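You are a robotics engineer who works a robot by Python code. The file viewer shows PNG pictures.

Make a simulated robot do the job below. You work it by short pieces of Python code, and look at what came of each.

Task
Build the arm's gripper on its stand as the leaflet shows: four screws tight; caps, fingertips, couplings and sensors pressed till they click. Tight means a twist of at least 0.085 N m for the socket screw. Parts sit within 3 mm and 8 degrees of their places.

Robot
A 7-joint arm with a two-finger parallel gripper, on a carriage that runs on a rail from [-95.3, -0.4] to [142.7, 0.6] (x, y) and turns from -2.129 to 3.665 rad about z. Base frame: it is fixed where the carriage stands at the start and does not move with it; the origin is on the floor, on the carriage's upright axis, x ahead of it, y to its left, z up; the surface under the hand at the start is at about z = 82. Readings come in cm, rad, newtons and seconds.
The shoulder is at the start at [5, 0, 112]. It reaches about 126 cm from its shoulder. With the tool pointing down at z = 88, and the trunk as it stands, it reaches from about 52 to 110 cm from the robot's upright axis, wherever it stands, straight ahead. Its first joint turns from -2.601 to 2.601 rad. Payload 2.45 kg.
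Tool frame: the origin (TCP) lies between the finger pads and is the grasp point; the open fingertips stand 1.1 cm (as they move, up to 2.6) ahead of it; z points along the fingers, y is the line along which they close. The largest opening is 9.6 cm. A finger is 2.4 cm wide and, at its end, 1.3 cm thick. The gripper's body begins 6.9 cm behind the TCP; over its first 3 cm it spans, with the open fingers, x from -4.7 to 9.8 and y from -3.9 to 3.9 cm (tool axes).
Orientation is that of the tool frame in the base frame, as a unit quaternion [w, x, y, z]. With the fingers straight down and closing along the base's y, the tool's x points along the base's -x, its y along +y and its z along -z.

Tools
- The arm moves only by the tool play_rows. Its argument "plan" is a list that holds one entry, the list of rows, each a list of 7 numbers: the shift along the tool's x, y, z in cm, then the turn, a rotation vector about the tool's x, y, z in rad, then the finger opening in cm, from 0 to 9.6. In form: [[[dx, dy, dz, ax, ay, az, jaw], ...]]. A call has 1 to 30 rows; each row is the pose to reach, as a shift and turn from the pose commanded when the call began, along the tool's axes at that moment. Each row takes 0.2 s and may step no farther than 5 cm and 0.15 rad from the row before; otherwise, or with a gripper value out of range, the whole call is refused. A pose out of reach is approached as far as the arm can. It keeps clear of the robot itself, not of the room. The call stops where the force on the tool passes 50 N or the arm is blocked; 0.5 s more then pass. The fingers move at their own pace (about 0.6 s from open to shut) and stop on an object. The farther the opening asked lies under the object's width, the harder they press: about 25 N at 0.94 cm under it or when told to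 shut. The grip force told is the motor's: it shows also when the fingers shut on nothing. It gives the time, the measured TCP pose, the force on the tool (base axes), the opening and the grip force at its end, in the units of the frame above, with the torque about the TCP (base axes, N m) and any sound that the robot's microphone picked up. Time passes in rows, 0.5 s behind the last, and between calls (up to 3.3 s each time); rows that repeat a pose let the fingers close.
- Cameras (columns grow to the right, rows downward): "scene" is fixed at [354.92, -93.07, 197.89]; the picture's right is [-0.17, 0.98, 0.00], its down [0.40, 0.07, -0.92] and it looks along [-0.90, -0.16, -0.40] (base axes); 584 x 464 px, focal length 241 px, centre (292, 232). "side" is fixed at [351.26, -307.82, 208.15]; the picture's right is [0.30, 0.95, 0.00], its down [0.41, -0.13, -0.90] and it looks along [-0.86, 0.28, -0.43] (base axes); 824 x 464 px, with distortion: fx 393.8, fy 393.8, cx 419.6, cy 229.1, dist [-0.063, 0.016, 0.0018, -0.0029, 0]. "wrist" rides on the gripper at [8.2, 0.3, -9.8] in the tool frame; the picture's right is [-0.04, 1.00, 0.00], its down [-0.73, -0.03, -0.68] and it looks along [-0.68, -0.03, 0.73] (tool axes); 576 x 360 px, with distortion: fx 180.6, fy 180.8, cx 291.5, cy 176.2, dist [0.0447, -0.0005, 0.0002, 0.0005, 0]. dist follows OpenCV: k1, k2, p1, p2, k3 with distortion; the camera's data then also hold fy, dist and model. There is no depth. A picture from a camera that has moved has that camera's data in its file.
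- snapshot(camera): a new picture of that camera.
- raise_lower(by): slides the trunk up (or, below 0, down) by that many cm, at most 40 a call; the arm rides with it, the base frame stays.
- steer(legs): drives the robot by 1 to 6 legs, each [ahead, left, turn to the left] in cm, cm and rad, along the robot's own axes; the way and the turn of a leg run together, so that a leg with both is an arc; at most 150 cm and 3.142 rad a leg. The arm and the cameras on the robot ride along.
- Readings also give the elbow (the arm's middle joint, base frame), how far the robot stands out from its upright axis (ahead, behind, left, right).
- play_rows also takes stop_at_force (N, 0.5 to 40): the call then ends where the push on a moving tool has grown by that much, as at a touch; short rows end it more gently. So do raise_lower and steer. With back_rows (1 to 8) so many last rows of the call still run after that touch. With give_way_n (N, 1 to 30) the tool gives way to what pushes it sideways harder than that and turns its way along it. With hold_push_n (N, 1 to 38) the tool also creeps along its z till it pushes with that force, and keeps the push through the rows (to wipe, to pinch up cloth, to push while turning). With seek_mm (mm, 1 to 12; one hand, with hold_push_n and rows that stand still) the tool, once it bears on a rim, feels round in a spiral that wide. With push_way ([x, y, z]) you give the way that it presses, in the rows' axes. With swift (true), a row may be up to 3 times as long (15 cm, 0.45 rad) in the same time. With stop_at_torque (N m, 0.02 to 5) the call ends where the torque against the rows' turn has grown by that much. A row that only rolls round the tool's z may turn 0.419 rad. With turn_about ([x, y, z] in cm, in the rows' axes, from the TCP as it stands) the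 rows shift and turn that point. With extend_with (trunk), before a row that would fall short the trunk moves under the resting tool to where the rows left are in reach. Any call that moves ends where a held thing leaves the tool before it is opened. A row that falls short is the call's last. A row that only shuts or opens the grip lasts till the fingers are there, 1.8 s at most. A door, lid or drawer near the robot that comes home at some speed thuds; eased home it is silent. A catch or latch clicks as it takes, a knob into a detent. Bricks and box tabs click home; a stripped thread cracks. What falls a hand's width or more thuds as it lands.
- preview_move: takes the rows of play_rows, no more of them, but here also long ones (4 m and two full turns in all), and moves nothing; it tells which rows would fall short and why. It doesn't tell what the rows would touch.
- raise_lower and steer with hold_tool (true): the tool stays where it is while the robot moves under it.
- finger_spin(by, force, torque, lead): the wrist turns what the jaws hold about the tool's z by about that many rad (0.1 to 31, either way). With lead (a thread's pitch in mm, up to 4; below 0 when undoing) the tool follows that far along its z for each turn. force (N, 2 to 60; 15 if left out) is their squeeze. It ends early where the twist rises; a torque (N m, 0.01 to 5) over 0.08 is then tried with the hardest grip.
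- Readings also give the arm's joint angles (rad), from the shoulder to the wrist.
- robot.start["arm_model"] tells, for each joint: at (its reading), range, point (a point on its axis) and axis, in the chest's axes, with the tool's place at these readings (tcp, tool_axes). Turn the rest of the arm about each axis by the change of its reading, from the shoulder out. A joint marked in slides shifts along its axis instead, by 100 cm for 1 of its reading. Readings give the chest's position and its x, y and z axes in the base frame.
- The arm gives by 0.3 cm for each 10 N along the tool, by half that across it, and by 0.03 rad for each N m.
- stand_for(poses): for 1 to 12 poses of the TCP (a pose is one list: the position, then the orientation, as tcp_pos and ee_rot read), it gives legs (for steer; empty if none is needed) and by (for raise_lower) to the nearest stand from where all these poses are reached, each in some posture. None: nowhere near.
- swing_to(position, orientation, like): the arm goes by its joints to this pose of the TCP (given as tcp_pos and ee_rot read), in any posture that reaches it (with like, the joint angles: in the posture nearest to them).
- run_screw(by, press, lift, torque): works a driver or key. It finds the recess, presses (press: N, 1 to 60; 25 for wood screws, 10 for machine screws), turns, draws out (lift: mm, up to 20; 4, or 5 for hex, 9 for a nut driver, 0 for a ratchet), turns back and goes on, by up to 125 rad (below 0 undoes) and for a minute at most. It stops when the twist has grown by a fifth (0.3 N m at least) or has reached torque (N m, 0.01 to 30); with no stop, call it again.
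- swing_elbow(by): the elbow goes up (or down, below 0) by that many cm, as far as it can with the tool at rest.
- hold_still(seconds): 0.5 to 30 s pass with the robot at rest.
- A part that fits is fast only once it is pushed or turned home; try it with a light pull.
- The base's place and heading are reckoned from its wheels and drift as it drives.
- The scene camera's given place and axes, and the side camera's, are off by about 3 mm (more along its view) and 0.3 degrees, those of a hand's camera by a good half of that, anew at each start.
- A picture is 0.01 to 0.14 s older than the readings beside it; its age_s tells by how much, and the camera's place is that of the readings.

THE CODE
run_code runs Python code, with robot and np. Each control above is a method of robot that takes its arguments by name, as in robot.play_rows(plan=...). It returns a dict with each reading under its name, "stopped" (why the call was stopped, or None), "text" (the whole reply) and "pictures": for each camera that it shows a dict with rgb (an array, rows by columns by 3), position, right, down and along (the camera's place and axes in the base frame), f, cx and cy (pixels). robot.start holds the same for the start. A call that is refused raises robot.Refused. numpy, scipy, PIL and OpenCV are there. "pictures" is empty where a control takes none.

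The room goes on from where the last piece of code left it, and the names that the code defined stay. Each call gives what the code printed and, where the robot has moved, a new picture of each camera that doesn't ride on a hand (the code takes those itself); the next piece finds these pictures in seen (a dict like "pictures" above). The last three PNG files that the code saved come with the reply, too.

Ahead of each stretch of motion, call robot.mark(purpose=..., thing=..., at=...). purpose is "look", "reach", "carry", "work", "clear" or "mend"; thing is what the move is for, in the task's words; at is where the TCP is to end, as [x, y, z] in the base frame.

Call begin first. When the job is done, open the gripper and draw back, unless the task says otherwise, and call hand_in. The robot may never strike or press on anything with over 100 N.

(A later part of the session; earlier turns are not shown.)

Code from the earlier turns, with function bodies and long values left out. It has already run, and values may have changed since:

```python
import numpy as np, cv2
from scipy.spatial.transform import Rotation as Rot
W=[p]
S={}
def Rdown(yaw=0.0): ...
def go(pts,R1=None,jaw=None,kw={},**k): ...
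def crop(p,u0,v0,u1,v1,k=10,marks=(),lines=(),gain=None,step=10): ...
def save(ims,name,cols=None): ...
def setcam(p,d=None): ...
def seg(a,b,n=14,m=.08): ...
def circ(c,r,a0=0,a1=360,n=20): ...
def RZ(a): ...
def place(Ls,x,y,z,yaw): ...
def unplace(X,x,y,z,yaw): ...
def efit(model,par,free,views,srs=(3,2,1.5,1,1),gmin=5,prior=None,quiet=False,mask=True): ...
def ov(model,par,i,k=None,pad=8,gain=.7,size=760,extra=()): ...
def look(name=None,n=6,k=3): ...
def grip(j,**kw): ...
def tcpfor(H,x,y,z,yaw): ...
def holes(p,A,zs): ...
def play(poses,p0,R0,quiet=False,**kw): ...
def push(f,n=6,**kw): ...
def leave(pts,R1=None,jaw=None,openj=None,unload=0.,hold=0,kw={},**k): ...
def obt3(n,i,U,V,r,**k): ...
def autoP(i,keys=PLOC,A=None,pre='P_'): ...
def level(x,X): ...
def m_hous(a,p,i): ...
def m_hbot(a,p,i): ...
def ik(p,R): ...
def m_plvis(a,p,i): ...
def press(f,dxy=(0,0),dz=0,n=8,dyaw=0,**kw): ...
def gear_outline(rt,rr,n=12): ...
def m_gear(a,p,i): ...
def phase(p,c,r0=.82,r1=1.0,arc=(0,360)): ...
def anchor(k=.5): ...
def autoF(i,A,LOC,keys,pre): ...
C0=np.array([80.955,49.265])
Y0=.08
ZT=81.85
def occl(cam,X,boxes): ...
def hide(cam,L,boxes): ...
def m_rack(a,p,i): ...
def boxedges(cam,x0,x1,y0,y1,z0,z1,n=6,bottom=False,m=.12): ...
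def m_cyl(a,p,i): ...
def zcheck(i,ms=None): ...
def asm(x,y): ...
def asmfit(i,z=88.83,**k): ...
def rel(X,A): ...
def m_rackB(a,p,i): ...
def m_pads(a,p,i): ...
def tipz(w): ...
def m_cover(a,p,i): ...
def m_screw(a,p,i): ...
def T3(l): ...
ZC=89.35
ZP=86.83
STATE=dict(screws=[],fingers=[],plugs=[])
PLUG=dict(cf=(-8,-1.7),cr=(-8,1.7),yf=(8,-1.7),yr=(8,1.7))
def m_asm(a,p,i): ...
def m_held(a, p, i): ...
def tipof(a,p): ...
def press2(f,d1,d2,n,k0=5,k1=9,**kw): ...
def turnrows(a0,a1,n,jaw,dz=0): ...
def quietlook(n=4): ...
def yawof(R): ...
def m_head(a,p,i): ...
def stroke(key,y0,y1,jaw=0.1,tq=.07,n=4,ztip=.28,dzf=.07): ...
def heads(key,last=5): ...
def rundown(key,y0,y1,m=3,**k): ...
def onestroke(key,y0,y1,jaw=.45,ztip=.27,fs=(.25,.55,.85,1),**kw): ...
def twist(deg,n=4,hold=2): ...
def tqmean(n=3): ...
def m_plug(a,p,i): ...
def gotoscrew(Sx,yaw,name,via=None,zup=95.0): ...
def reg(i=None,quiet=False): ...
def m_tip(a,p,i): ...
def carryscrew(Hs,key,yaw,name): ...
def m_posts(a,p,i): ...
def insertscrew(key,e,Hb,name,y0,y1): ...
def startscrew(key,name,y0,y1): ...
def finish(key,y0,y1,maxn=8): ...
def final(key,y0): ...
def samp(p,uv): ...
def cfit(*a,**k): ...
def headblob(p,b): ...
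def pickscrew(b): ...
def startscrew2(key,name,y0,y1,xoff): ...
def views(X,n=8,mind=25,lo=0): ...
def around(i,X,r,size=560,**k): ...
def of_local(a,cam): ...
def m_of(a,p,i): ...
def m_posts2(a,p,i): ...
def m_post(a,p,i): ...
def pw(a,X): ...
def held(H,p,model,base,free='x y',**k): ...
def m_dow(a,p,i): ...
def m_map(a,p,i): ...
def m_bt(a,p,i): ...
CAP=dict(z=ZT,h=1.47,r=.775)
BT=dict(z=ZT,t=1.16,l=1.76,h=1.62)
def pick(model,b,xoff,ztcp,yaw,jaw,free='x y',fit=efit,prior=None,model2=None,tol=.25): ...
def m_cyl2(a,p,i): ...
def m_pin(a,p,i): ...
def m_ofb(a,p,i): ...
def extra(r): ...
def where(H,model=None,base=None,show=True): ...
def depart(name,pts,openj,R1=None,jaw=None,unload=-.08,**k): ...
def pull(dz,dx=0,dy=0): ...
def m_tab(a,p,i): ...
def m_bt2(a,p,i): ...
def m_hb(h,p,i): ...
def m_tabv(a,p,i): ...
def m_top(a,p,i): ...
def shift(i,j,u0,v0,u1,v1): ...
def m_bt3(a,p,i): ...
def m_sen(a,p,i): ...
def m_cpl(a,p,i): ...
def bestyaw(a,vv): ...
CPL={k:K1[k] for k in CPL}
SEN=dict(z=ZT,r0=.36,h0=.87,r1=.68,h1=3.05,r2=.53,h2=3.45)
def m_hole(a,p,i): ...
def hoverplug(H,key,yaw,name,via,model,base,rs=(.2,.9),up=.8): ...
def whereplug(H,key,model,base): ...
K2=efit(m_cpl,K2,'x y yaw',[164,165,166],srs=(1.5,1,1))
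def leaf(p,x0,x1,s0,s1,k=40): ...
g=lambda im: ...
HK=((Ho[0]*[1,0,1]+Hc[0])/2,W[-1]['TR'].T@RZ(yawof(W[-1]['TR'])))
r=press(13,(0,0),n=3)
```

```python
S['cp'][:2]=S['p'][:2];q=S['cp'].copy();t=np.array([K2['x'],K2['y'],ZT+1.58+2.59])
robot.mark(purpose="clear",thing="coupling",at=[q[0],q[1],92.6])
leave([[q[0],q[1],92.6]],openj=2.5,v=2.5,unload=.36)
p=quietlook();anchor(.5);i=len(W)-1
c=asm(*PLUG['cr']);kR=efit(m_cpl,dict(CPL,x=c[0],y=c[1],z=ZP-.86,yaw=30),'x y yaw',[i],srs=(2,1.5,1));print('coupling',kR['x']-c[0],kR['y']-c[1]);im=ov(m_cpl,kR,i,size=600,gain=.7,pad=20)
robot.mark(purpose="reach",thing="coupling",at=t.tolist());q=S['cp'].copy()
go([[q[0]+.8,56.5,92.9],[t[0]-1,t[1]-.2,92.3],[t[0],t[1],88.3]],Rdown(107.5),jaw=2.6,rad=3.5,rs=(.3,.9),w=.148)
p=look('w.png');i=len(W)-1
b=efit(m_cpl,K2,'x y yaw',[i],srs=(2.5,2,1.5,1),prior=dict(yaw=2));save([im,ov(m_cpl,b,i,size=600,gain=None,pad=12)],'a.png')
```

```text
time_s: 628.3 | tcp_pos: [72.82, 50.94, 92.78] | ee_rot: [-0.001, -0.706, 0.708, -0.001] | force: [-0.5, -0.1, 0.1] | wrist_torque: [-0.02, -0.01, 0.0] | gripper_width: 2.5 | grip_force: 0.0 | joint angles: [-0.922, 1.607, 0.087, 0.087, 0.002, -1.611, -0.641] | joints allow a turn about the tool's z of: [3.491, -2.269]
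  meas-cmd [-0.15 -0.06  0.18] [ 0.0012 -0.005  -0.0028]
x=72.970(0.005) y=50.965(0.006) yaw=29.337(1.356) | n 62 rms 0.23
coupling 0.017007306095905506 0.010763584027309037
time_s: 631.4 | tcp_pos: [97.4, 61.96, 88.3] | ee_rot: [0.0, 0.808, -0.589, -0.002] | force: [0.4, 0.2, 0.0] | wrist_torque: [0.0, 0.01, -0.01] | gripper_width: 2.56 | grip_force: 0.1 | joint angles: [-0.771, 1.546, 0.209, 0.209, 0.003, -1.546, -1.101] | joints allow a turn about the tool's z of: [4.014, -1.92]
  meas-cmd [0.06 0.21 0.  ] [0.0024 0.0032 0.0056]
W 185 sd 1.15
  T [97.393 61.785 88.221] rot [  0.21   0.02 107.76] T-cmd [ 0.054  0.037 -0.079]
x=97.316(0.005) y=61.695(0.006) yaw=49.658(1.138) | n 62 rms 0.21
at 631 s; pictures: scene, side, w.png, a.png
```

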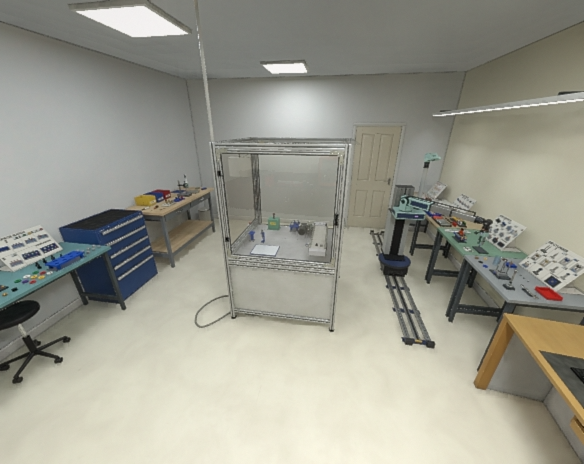

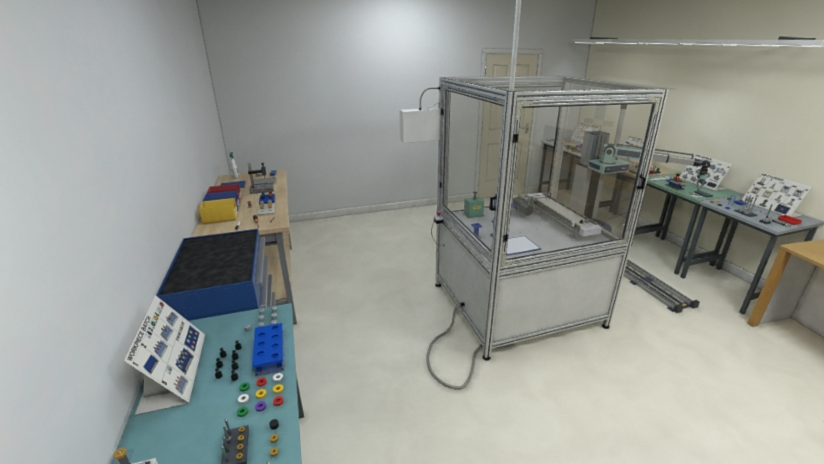

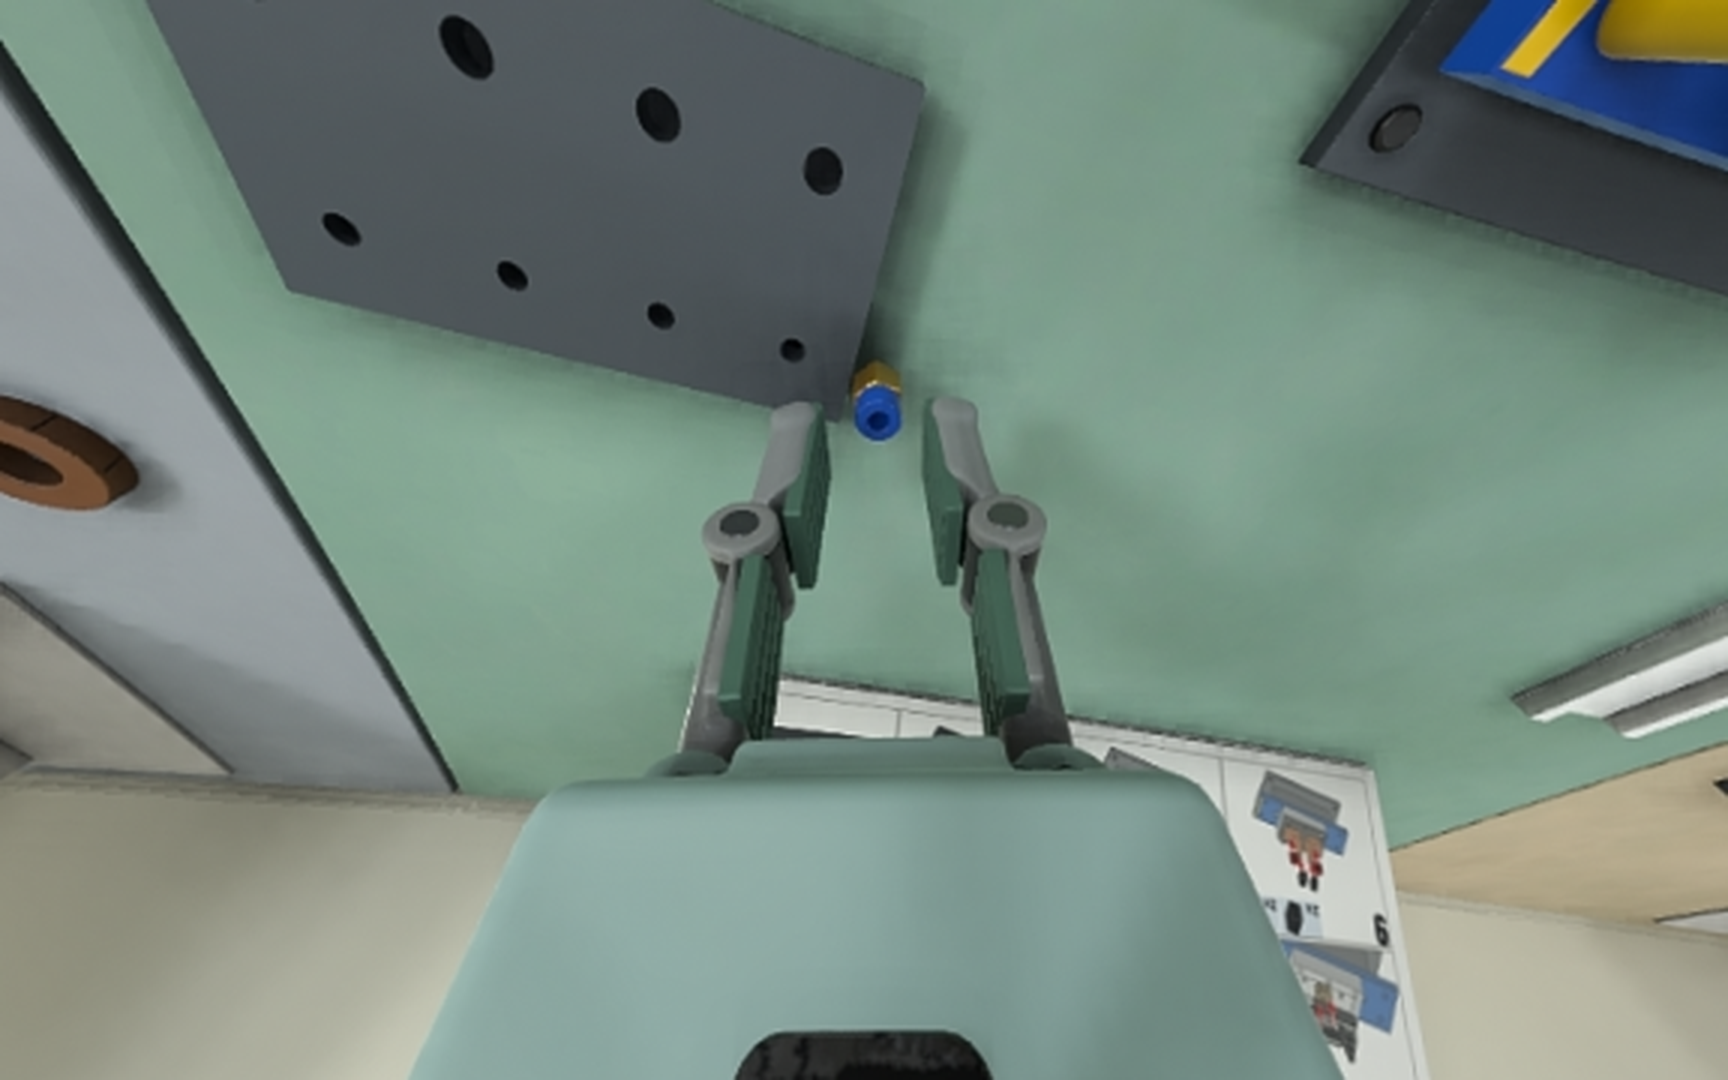

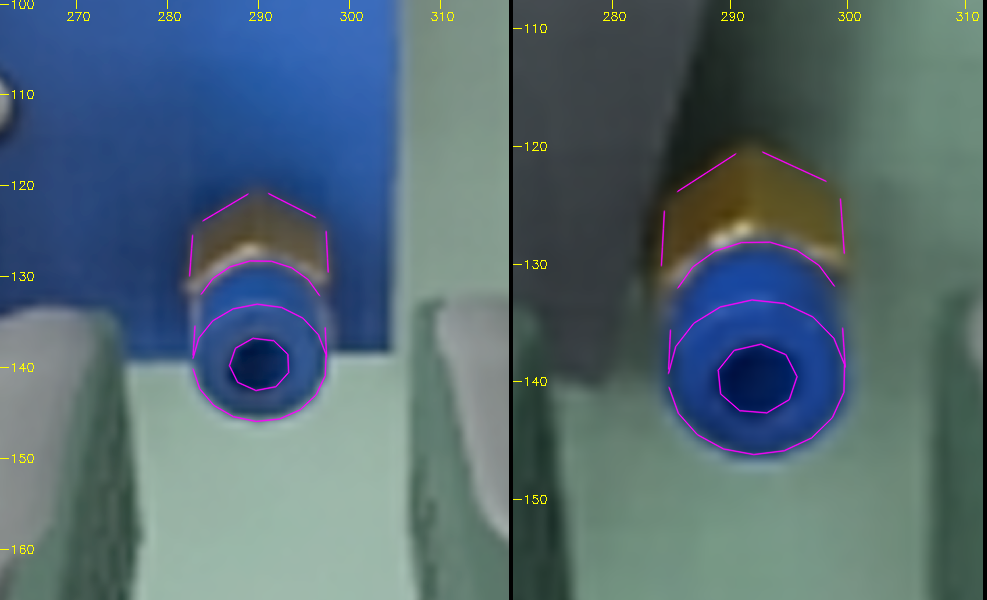

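```python
res=pick(m_cpl,dict(b,x=b['x']-.04),0.,ZT+1.52+2.59,109,2.4,tol=.22)
Ho,Hc=res
HK=((Ho[0]*[1,0,1]+Hc[0])/2,W[-1]['TR'].T@RZ(yawof(W[-1]['TR'])));print(HK[0])
d,gap=hoverplug(HK,'cf',90,'coupling',lambda q,t:[[q[0]-.5,q[1],92.5],[t[0]+1,55.8,93.9],[t[0],t[1]+.2,94.0]],m_cpl,CPL,rs=(.15,.7))
```

```text
time_s: 632.5 | tcp_pos: [97.25, 61.94, 85.88] | ee_rot: [0.002, 0.812, -0.584, 0.001] | force: [-0.5, -0.4, 0.4] | wrist_torque: [0.03, -0.02, 0.0] | gripper_width: 2.33 | grip_force: 0.0 | joint angles: [-0.775, 1.52, 0.209, 0.209, -0.003, -1.525, -1.114] | joints allow a turn about the tool's z of: [4.014, -1.745]
  meas-cmd [-0.    0.27 -0.12] [-0.0036  0.0021 -0.0055]
W 186 sd 4.75
  T [97.238 61.794 85.9  ] rot [ -0.27   0.34 108.63] T-cmd [-0.013  0.119 -0.099]
x=97.301(0.004) y=61.687(0.005) | n 64 rms 0.22
open [ 0.09559729 -0.03229322  4.0506511 ]
time_s: 633.1 | tcp_pos: [97.25, 61.94, 85.86] | ee_rot: [0.002, 0.812, -0.584, 0.002] | force: [0.3, -1.4, -0.6] | mean force: [-0.4, -0.06, 0.04] | wrist_torque: [0.02, -0.03, -0.03] | gripper_width: 1.63 | grip_force: 24.9 | joint angles: [-0.775, 1.52, 0.209, 0.209, -0.005, -1.525, -1.114] | joints allow a turn about the tool's z of: [4.014, -1.745]
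  meas-cmd [-0.    0.27 -0.14] [-0.0048  0.0004 -0.0055]
W 187 sd 2.91
  T [97.239 61.793 85.884] rot [ -0.34   0.35 108.63] T-cmd [-0.013  0.118 -0.115]
x=97.278(0.005) y=61.688(0.006) | n 49 rms 0.22
shut [ 0.0835773  -0.00847626  4.0351222 ]
[ 0.0895873  -0.00423813  4.04288665]
[72.95810818 47.67249072 91.67214   ] 90.00048701652102
time_s: 636.9 | tcp_pos: [73.22, 47.73, 91.53] | ee_rot: [0.004, 0.707, -0.707, 0.001] | force: [-1.1, 0.8, -0.3] | wrist_torque: [0.04, 0.0, 0.02] | gripper_width: 1.63 | grip_force: 24.4 | joint angles: [-0.888, 1.59, 0.075, 0.075, -0.002, -1.597, -0.675] | joints allow a turn about the tool's z of: [3.665, -2.269]
  meas-cmd [ 0.26  0.06 -0.14] [ 0.0001  0.003  -0.    ]
W 188 sd 2.92
  T [73.178 47.604 91.482] rot [-0.18  0.56 89.98] T-cmd [ 0.22  -0.069 -0.19 ]
x=81.022(0.012) y=49.273(0.013) z=89.300(0.021) yaw=0.160(0.045) | n 51 rms 0.29
{'x': np.float64(73.099), 'y': np.float64(47.473), 'z': np.float64(87.49), 'yaw': np.float64(89.98)}
x=73.074(0.007) y=47.475(0.007) | n 47 rms 0.31
x=72.987(0.012) y=47.523(0.014) | n 14 rms 0.30
hole nominal [72.95738145 47.55383155]
d [-0.11417165  0.06450588] gap 0.6598795566115143
at 637 s; pictures: scene, side, a.png, w.png, b.png
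```

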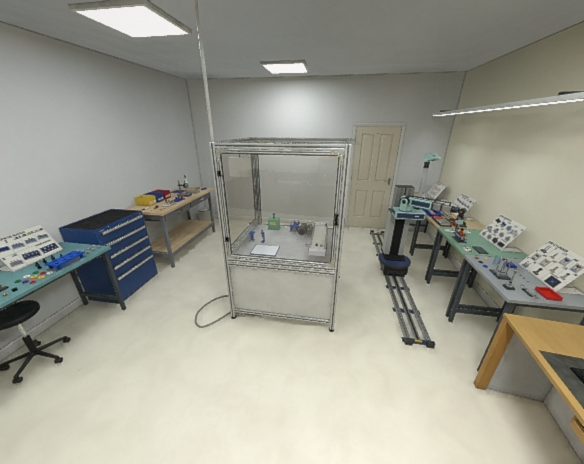

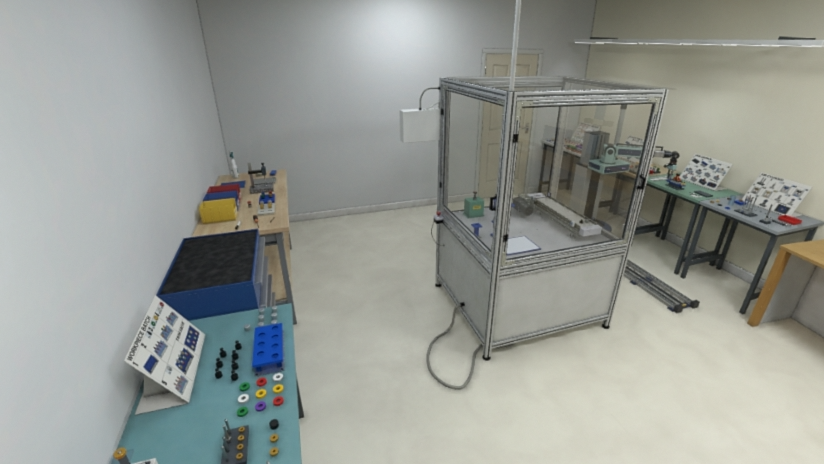

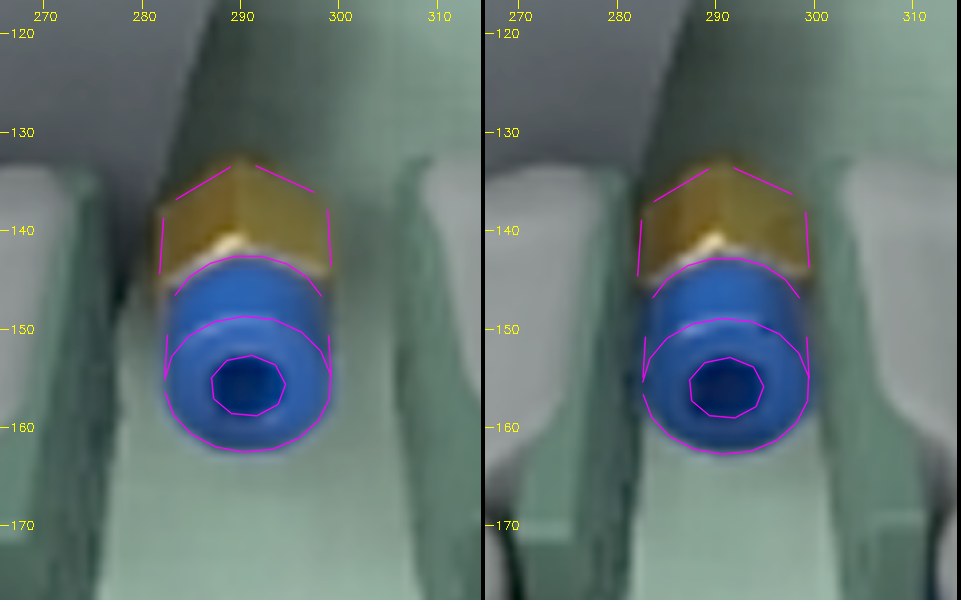

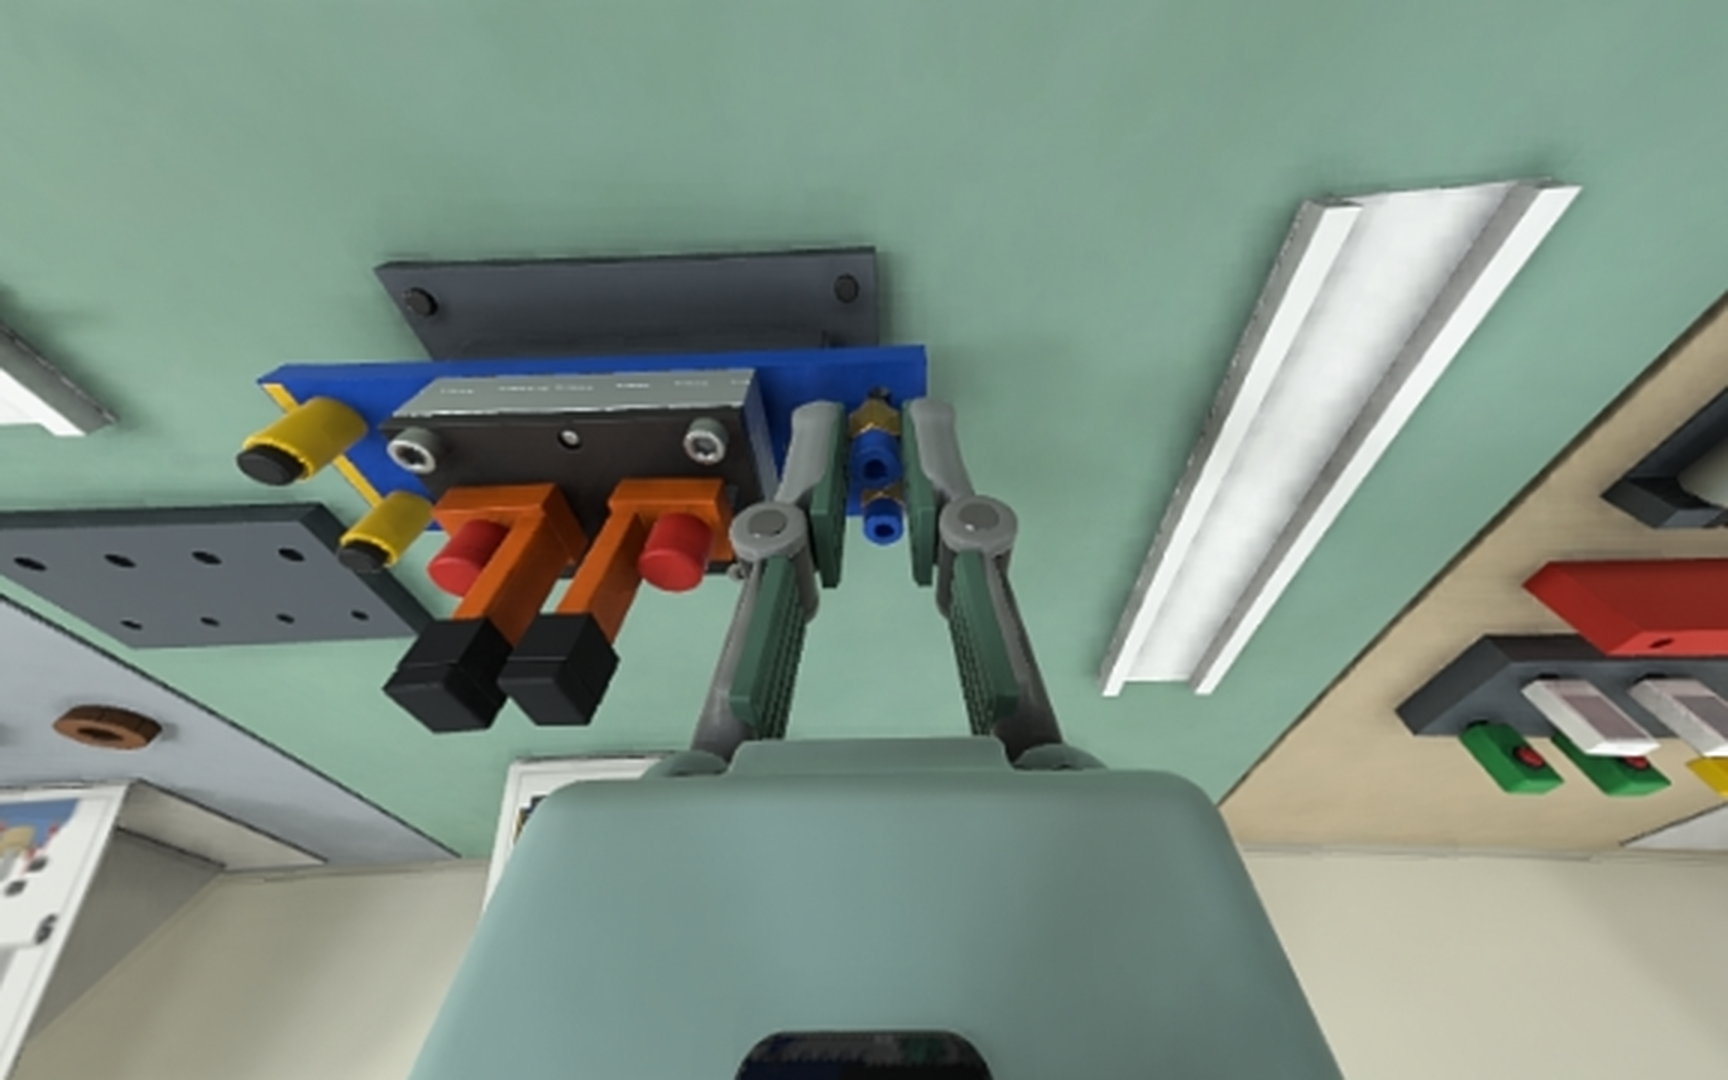

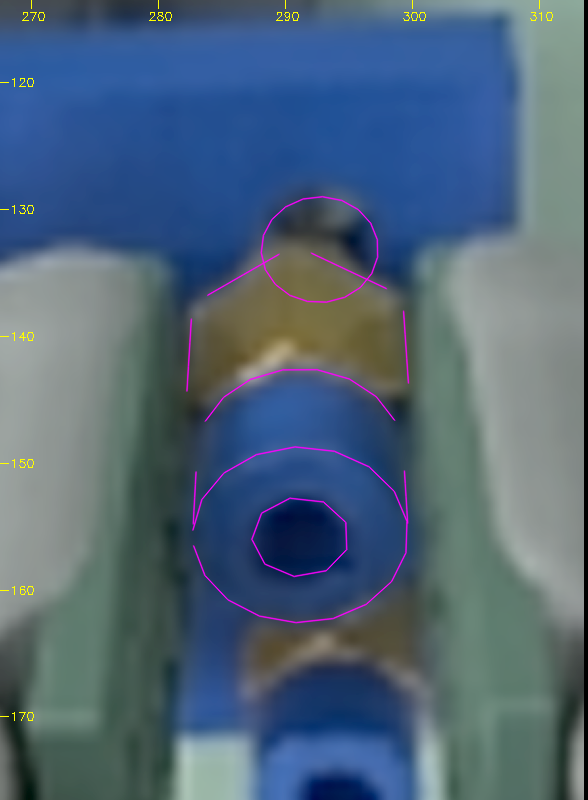

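```python
r=press(5,(-.112,.05),n=8);print(extra(r))
STATE['plugs'].append('cf')
a=whereplug(HK,'cf',m_cpl,CPL)
if ZP-a['z']>.12:
    robot.mark(purpose="work",thing="coupling",at=[S['p'][0],S['p'][1],ZP-.87+HK[0][2]])
    r=press(14,(0,0),n=12);print(extra(r))
    a=whereplug(HK,'cf',m_cpl,CPL)
save([crop(W[k],40,70,340,260,3,gain=.7,step=50) for k in (-2,-1)],'a.png')
```

```text
time_s: 638.7 | tcp_pos: [72.97, 47.82, 90.65] | ee_rot: [0.004, 0.707, -0.707, 0.001] | force: [-0.2, -0.5, 2.9] | mean force: [-0.19, 0.1, 0.93] | wrist_torque: [-0.02, 0.01, -0.01] | gripper_width: 1.63 | grip_force: 24.4 | joint angles: [-0.89, 1.576, 0.075, 0.075, -0.002, -1.583, -0.672] | joints allow a turn about the tool's z of: [3.665, -2.269]
  meas-cmd [0.12 0.1  0.15] [ 0.0001  0.003  -0.    ]
[]
tip-hole 0.016 0.01 depth 0.213 seen 0.194 of 0.819546714971416 tcp z 90.65
time_s: 641.5 | tcp_pos: [73.02, 47.77, 90.08] | ee_rot: [0.003, 0.707, -0.707, 0.001] | force: [0.9, 0.5, 9.2] | mean force: [0.27, 0.27, 8.89] | wrist_torque: [-0.02, 0.0, -0.01] | gripper_width: 1.63 | grip_force: 24.9 | joint angles: [-0.89, 1.566, 0.075, 0.075, -0.002, -1.571, -0.672] | joints allow a turn about the tool's z of: [3.665, -2.269] | heard: snap
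  meas-cmd [0.17 0.05 0.42] [ 0.0015  0.0016 -0.    ]
['heard: snap']
tip-hole 0.043 0.012 depth 0.9 seen 0.89 of 0.819546714971416 tcp z 90.08
at 642 s; pictures: scene, side, a.png
```

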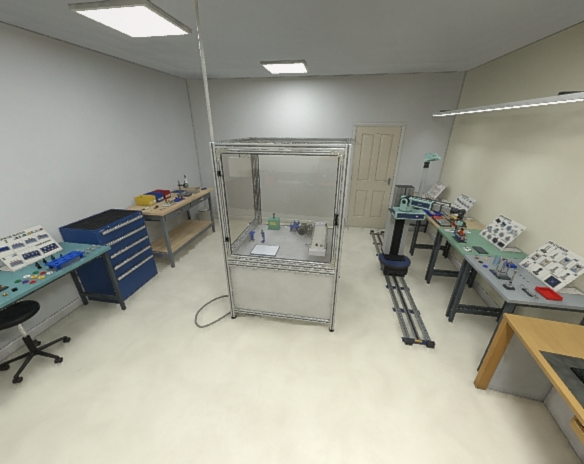

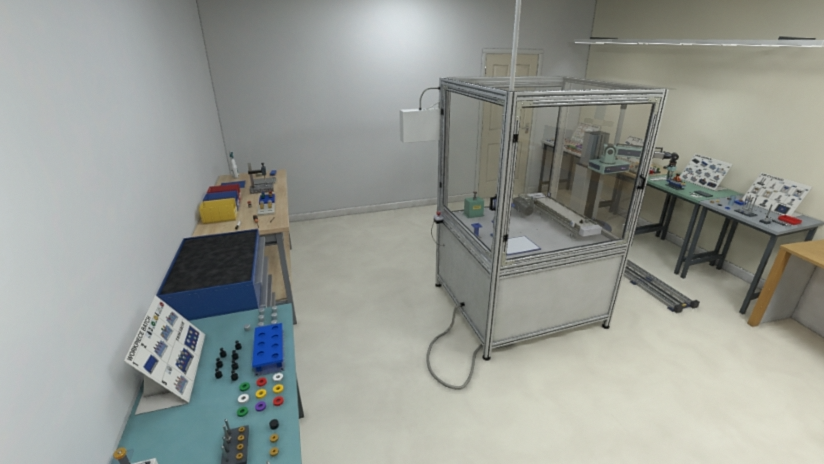

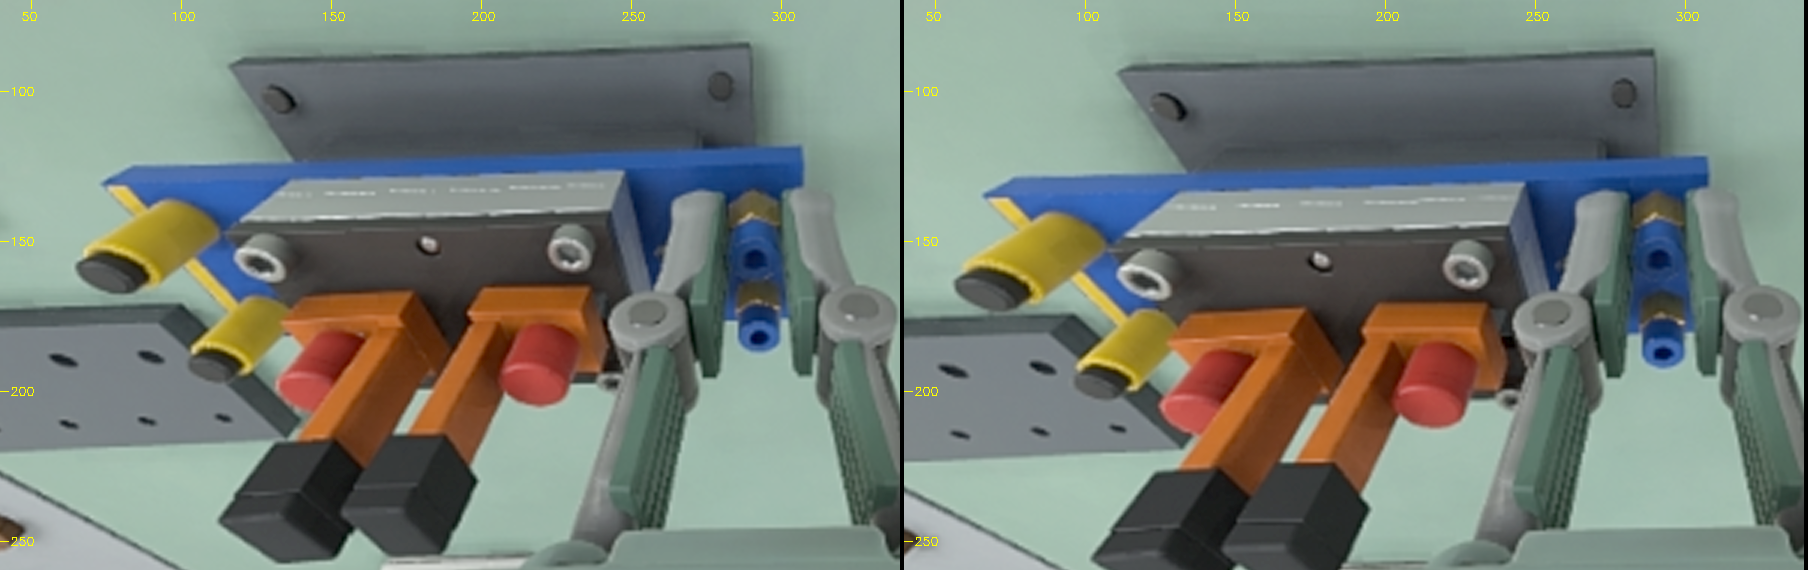

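```python
S['cp'][:2]=S['p'][:2];q=S['cp'].copy()
robot.mark(purpose="clear",thing="coupling",at=[q[0],q[1],93.2])
r=leave([[q[0],q[1],93.2]],openj=2.6,v=2.5,unload=.38);print(extra(r))
p=look('w.png');i=len(W)-1;reg()
def m_whole(a,p,i):
    # assembly edges with a free tilt about y (pitch, deg) and x (roll)
    L=m_map(dict(x=C0[0],y=C0[1],z=ZC,yaw=Y0),p,i);c=np.array([C0[0],C0[1],ZC])
    R=Rot.from_rotvec(np.radians([a['rx'],a['ry'],a['rz']])).as_matrix()
    return [(l-c)@R.T+c+[a['dx'],a['dy'],a['dz']] for l in L]
for k in (173,179,180,181,182,183,184,188,189,190,i):
    print(k,end=' ');efit(m_whole,dict(rx=0,ry=0,rz=0,dx=0,dy=0,dz=0),'ry rz dx dy dz',[k],srs=(2,1.5,1,1))
```

```text
time_s: 643.0 | tcp_pos: [72.92, 47.67, 93.11] | ee_rot: [0.003, 0.707, -0.707, 0.001] | force: [1.1, 0.4, -0.3] | wrist_torque: [0.01, -0.02, 0.02] | gripper_width: 2.55 | grip_force: 0.1 | joint angles: [-0.892, 1.618, 0.075, 0.075, -0.002, -1.623, -0.672] | joints allow a turn about the tool's z of: [3.665, -2.269]
  meas-cmd [-0.08 -0.01 -0.09] [ 0.0015  0.0016 -0.    ]
[]
W 191 sd 2.07
  T [72.907 47.641 93.157] rot [-0.15  0.41 89.99] T-cmd [-0.096 -0.038 -0.043]
x=80.992(0.009) y=49.244(0.011) z=89.349(0.021) yaw=0.156(0.046) | n 40 rms 0.22
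173 ry=1.325(1.590) rz=0.820(0.793) dx=0.055(0.071) dy=-0.045(0.037) dz=0.120(0.070) | n 37 rms 0.22
179 ry=-2.733(0.183) rz=-0.439(0.061) dx=-0.135(0.009) dy=-0.061(0.007) dz=0.219(0.022) | n 46 rms 0.22
180 ry=-2.772(0.182) rz=-0.625(0.063) dx=-0.127(0.009) dy=-0.063(0.006) dz=0.205(0.019) | n 45 rms 0.18
181 ry=-2.809(0.175) rz=-0.600(0.062) dx=-0.136(0.009) dy=-0.065(0.006) dz=0.209(0.018) | n 47 rms 0.20
182 ry=-2.726(0.167) rz=-0.580(0.063) dx=-0.134(0.008) dy=-0.020(0.007) dz=0.183(0.018) | n 47 rms 0.23
183 ry=0.434(0.192) rz=0.286(0.066) dx=0.034(0.009) dy=0.021(0.007) dz=-0.057(0.019) | n 47 rms 0.22
184 ry=-2.697(0.198) rz=-0.352(0.063) dx=-0.128(0.010) dy=-0.067(0.008) dz=0.231(0.026) | n 51 rms 0.20
188 ry=-2.396(0.369) rz=-0.792(0.192) dx=-0.094(0.016) dy=-0.082(0.019) dz=0.175(0.034) | n 38 rms 0.23
189 ry=-2.516(0.393) rz=-1.080(0.207) dx=-0.071(0.017) dy=-0.084(0.019) dz=0.160(0.033) | n 38 rms 0.20
190 ry=-8.873(1.779) rz=-4.136(0.941) dx=0.244(0.074) dy=0.076(0.032) dz=-0.088(0.054) | n 38 rms 0.24
191 ry=-1.885(0.279) rz=-0.576(0.134) dx=-0.098(0.014) dy=-0.092(0.019) dz=0.200(0.039) | n 44 rms 0.23
at 643 s; pictures: scene, side, w.png
```

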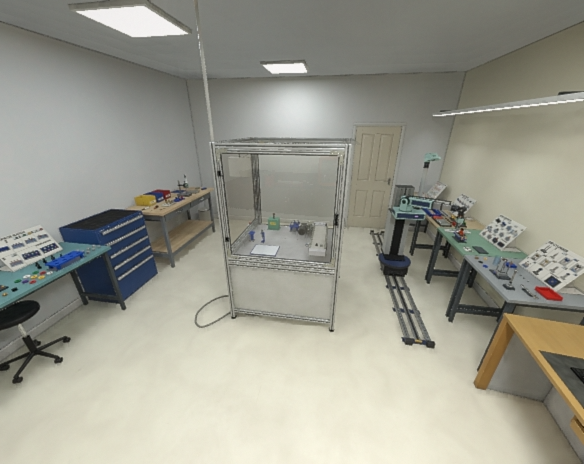

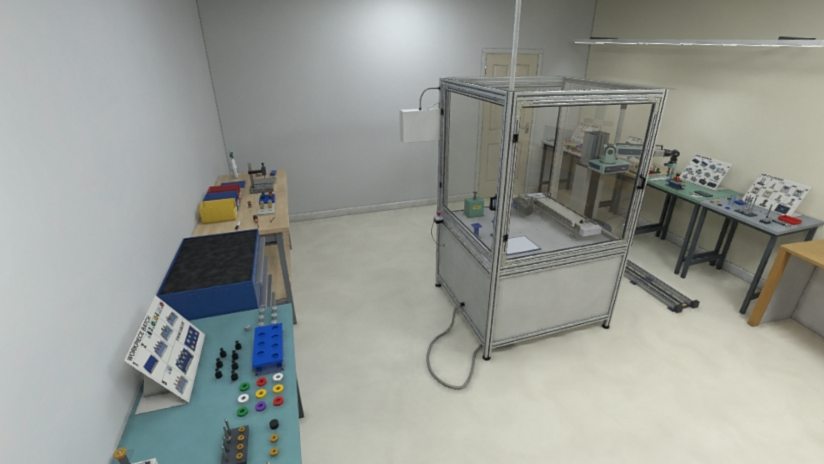

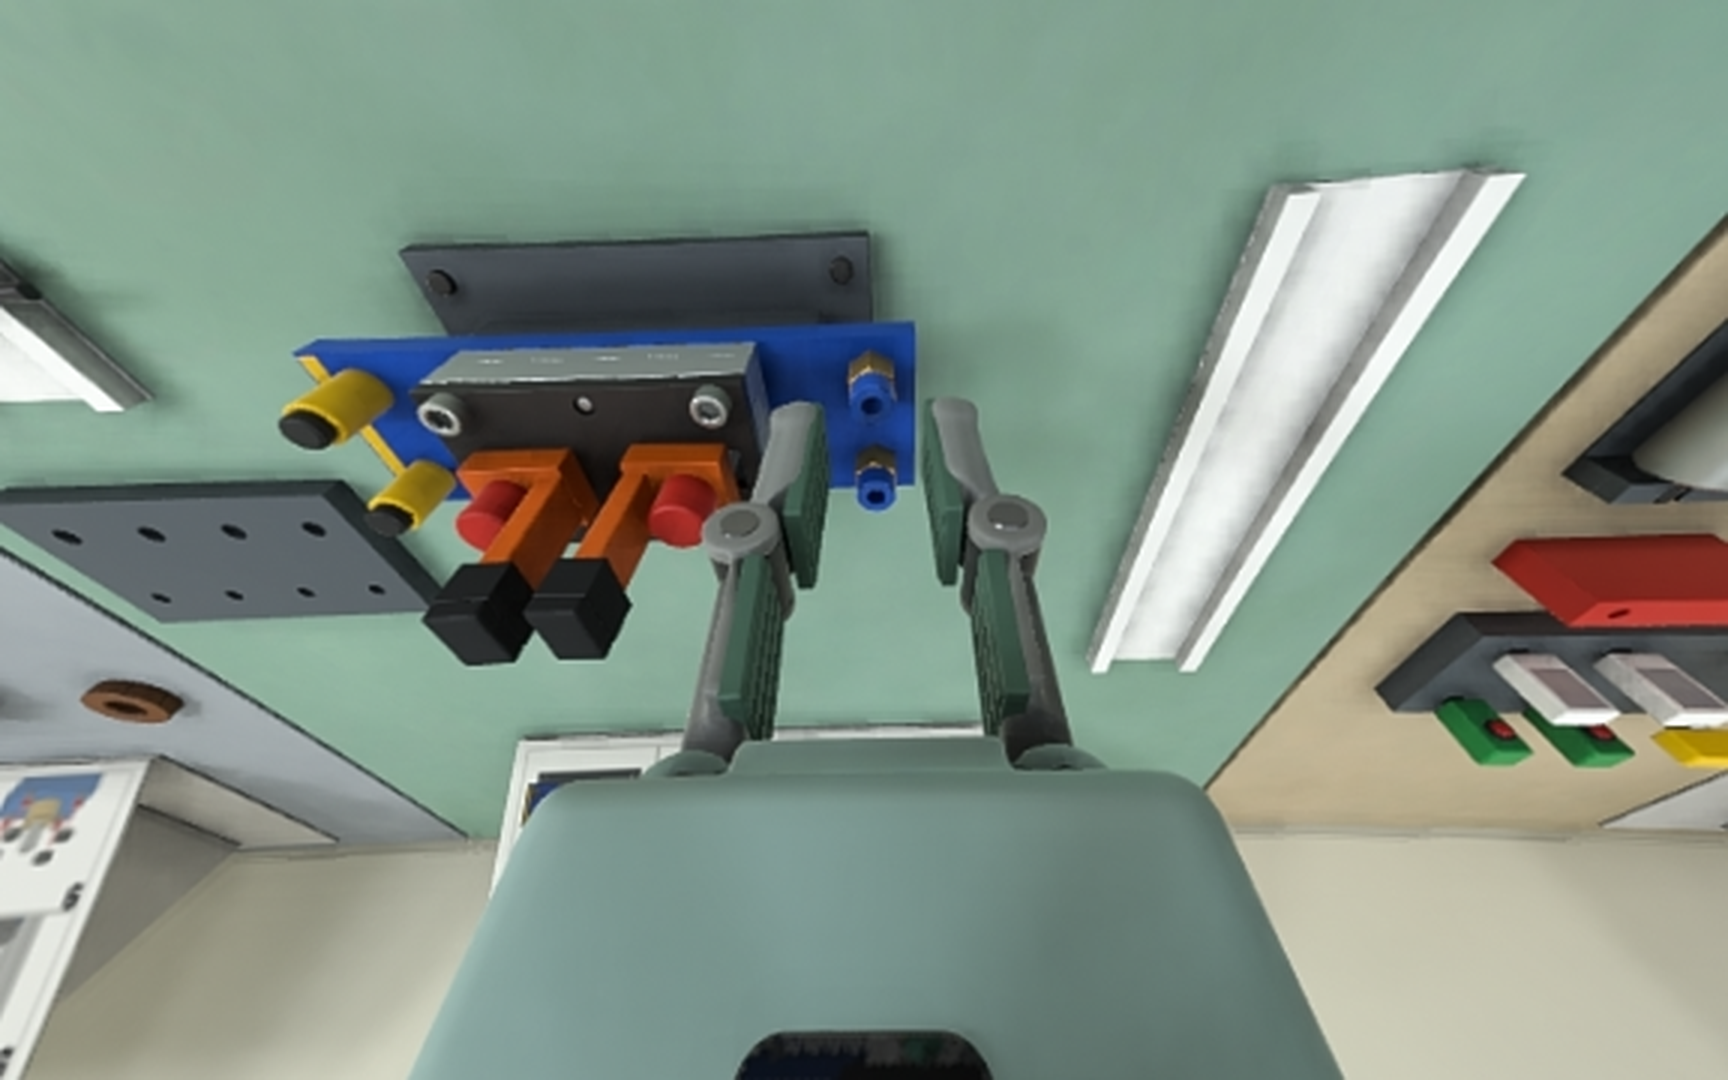

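```python
for i_ in (173,175,179,184,188,191): setcam(W[i_],W[i_]['d'])
def m_stand(a,p,i):
    P=(a['x'],a['y'],a['z'],a['yaw']);cam=unplace(p['position'],*P);l,w,h=a['l']/2,a['w']/2,a['h']
    L=[seg([-l,-w,h],[l,-w,h],20,.04),seg([-l,-w,0],[l,-w,0],20,.04),seg([-l,-w,h],[-l,w,h],20,.04),seg([l,-w,h],[l,w,h],20,.04)]
    L+=[circ([sx*a['bx'],-a['by'],h+a['bh']],a['br'],n=12) for sx in(-1,1)]
    return place(hide(cam,L,[(-9.6,9.6,-3.1,3.1,3.9,5.1),(-4.7,4.7,-3.1,3.1,5,7.6),(-6.2,6.2,-2.2,2.2,h,4)]),*P)
SB=dict(x=80.93,y=49.26,z=ZT,yaw=.2,l=16.0,w=9.0,h=.55,bx=7.0,by=3.5,bh=.05,br=.42)
vv=[173,175,179,184,188,191]
SB=efit(m_stand,SB,'x y yaw l h',vv,srs=(4,3,2,1.5,1,1));SB=efit(m_stand,SB,'x y yaw l h w bx br',vv,srs=(1.5,1,1),prior=dict(y=.05))
def m_plate(a,p,i):
    R=Rot.from_rotvec(np.radians([a['rx'],a['ry'],a['yaw']])).as_matrix();c=np.array([a['x'],a['y'],a['z']]);cam=(np.array(p['position'])-c)@R
    L=[seg([-9.4,-2.9,0],[-4.7,-2.9,0],8),seg([4.7,-2.9,0],[9.4,-2.9,0],8),seg([-9.4,-2.9,-a['t']],[9.4,-2.9,-a['t']],24,.03),seg([-9.4,-2.9,0],[-9.4,2.9,0],10),seg([9.4,-2.9,0],[9.4,2.9,0],10)]
    L+=[seg([-9.4,2.9,0],[-4.7,2.9,0],8),seg([4.7,2.9,0],[9.4,2.9,0],8),seg([-4.5,-2.9,0],[4.5,-2.9,0],12)]
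    L+=[circ([sx*3.6,-2.33,ZC-ZP+.58],.27,n=10) for sx in(-1,1)]
    B=[(-4.5,4.5,-2.88,2.9,0,2.52)]+[(sx*8-.8,sx*8+.8,sy*1.7-.8,sy*1.7+.8,0,2.7) for sx in(-1,1) for sy in(-1,1)]+[(-3.8,3.8,-1.2,1.2,2.5,5.2),(-1.9,1.9,-1,1,2.5,8.8)]
    return [l@R.T+c for l in hide(cam,L,B)]
PP=dict(x=C0[0],y=C0[1],z=ZP,yaw=Y0,rx=0,ry=0,t=1.0)
PP=efit(m_plate,PP,'x y z yaw ry rx t',vv,srs=(2,1.5,1,1))
PP2=efit(m_plate,PP,'x y z yaw ry',[191],srs=(2,1.5,1,1))
save([ov(m_plate,dict(PP,rx=0,ry=0),191,size=1500,gain=.7,pad=14,extra=m_stand(SB,W[191],191))],'a.png')
```

```text
x=80.942(0.003) y=49.242(0.002) yaw=0.188(0.018) l=15.877(0.011) h=0.799(0.006) | n 382 rms 0.24
x=80.942(0.003) y=49.234(0.004) yaw=0.190(0.018) l=15.856(0.012) h=0.814(0.007) w=8.982(0.008) bx=7.000(0.004) br=0.434(0.003) | n 396 rms 0.24
x=80.954(0.003) y=49.271(0.003) z=86.894(0.006) yaw=0.211(0.025) ry=-0.158(0.063) rx=0.458(0.077) t=1.080(0.010) | n 447 rms 0.24
x=80.957(0.008) y=49.274(0.009) z=86.886(0.019) yaw=0.206(0.083) ry=-0.220(0.175) | n 79 rms 0.20
at 643 s; pictures: a.png
```

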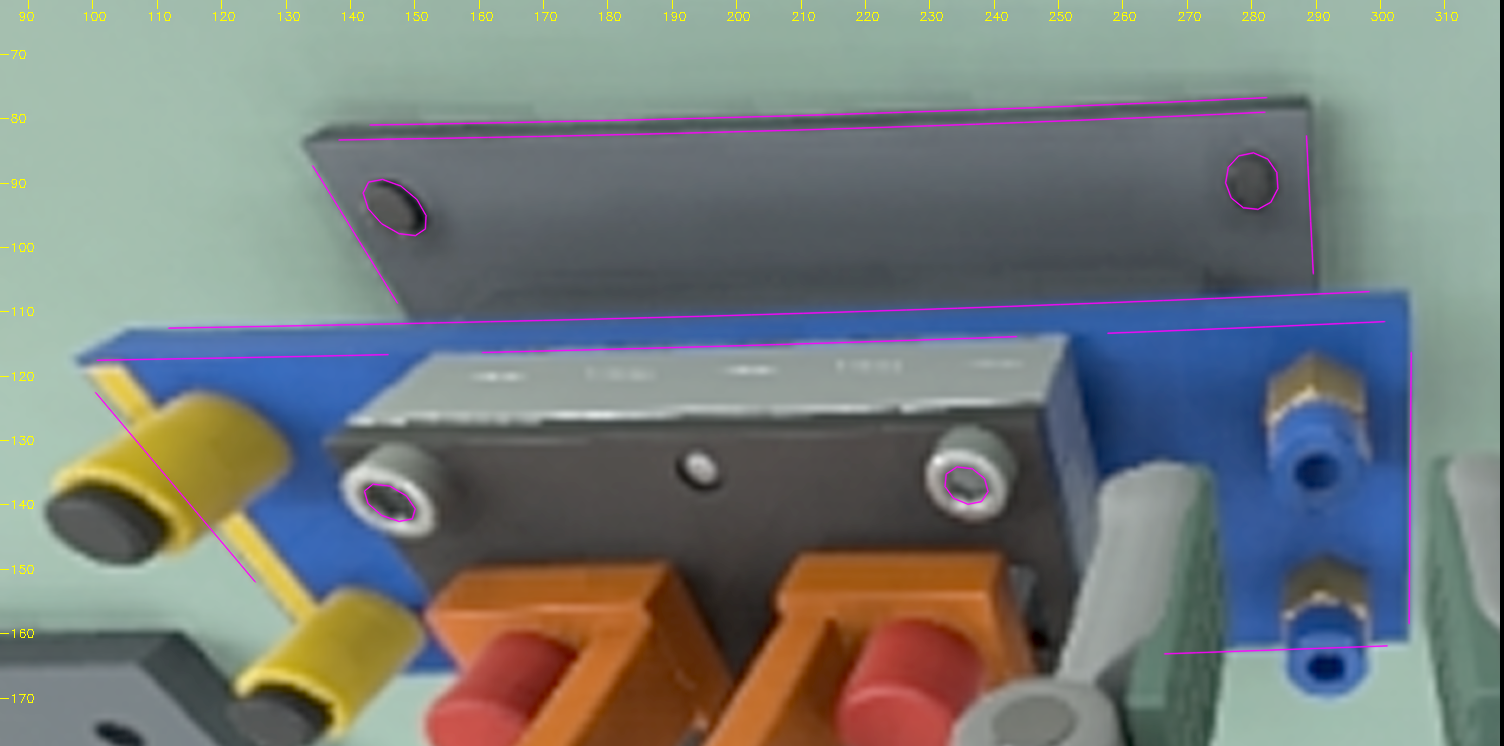

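```python
A=dict(x=C0[0],y=C0[1],z=ZC,yaw=Y0)
def rep(n,a,zref): print('   ->',n,rel([a['x'],a['y'],a['z']],A)[:2],'dz %.2f'%(a['z']-zref),'yaw',round(a.get('yaw',0),1))
ims=[]
for key,vv in (('yf',[175,179,188,191]),('yr',[169,175,176,191])):
    c=asm(*PLUG[key]);a=efit(lambda a,p,i:m_sen(a,p,i)[:5],dict(SEN,x=c[0],y=c[1],z=ZP-.87),'x y z',vv,srs=(2,1.5,1,1));rep(key,a,ZP-.87);ims.append(ov(m_sen,a,191,size=400,gain=.7))
for key,vv in (('cf',[191]),('cr',[184,191])):
    c=asm(*PLUG[key]);a=efit(m_cpl,dict(CPL,x=c[0],y=c[1],z=ZP-.86,yaw=30),'x y z yaw',vv,srs=(2,1.5,1,1),prior=dict(x=.02,y=.02));rep(key,a,ZP-.86);ims.append(ov(m_cpl,a,191,size=400,gain=.7))
for sx,vv in ((-1,[154,179,184,188,191]),(1,[163,173,175,174])):
    c=asm(sx*2.58,0);a=efit(m_cyl,dict(CAP,x=c[0],y=c[1],z=ZC+1.15),'x y z',vv,srs=(2,1.5,1,1));rep('cap%d'%sx,a,ZC+1.15);ims.append(ov(m_cyl,a,vv[-1],size=400,gain=.7))
    c=asm(sx*1.08,0);a=efit(m_bt,dict(BT,x=c[0],y=c[1],z=ZC+4.5,yaw=0),'x y z yaw',vv,srs=(3,2,1.5,1,1));rep('tip%d'%sx,a,ZC+4.5);ims.append(ov(m_bt,a,vv[-1],size=400,gain=.6))
save(ims,'a.png',4)
```

```text
x=88.886(0.005) y=47.569(0.003) z=86.064(0.005) | n 173 rms 0.26
   -> yf [ 7.928 -1.707] dz 0.10 yaw 0
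x=88.969(0.003) y=51.028(0.003) z=86.014(0.007) | n 153 rms 0.31
   -> yr [8.017 1.751] dz 0.05 yaw 0
x=72.956(0.006) y=47.548(0.018) z=85.995(0.038) yaw=29.478(1.418) | n 57 rms 0.25
   -> cf [-8.001 -1.706] dz 0.03 yaw 29.5
x=72.957(0.004) y=50.948(0.015) z=86.009(0.024) yaw=30.136(1.062) | n 126 rms 0.21
   -> cr [-7.996  1.694] dz 0.04 yaw 30.1
x=78.354(0.007) y=49.264(0.007) z=90.611(0.013) | n 101 rms 0.24
   -> cap-1 [-2.601  0.003] dz 0.11 yaw 0
x=79.829(0.005) y=49.266(0.004) z=93.955(0.005) yaw=0.102(0.203) | n 226 rms 0.23
   -> tip-1 [-1.126  0.002] dz 0.11 yaw 0.1
x=83.462(0.008) y=49.304(0.009) z=90.582(0.013) | n 74 rms 0.26
   -> cap1 [2.507 0.035] dz 0.08 yaw 0
x=82.022(0.004) y=49.316(0.005) z=93.961(0.004) yaw=0.565(0.285) | n 182 rms 0.20
   -> tip1 [1.067 0.05 ] dz 0.11 yaw 0.6
at 643 s; pictures: a.png
```

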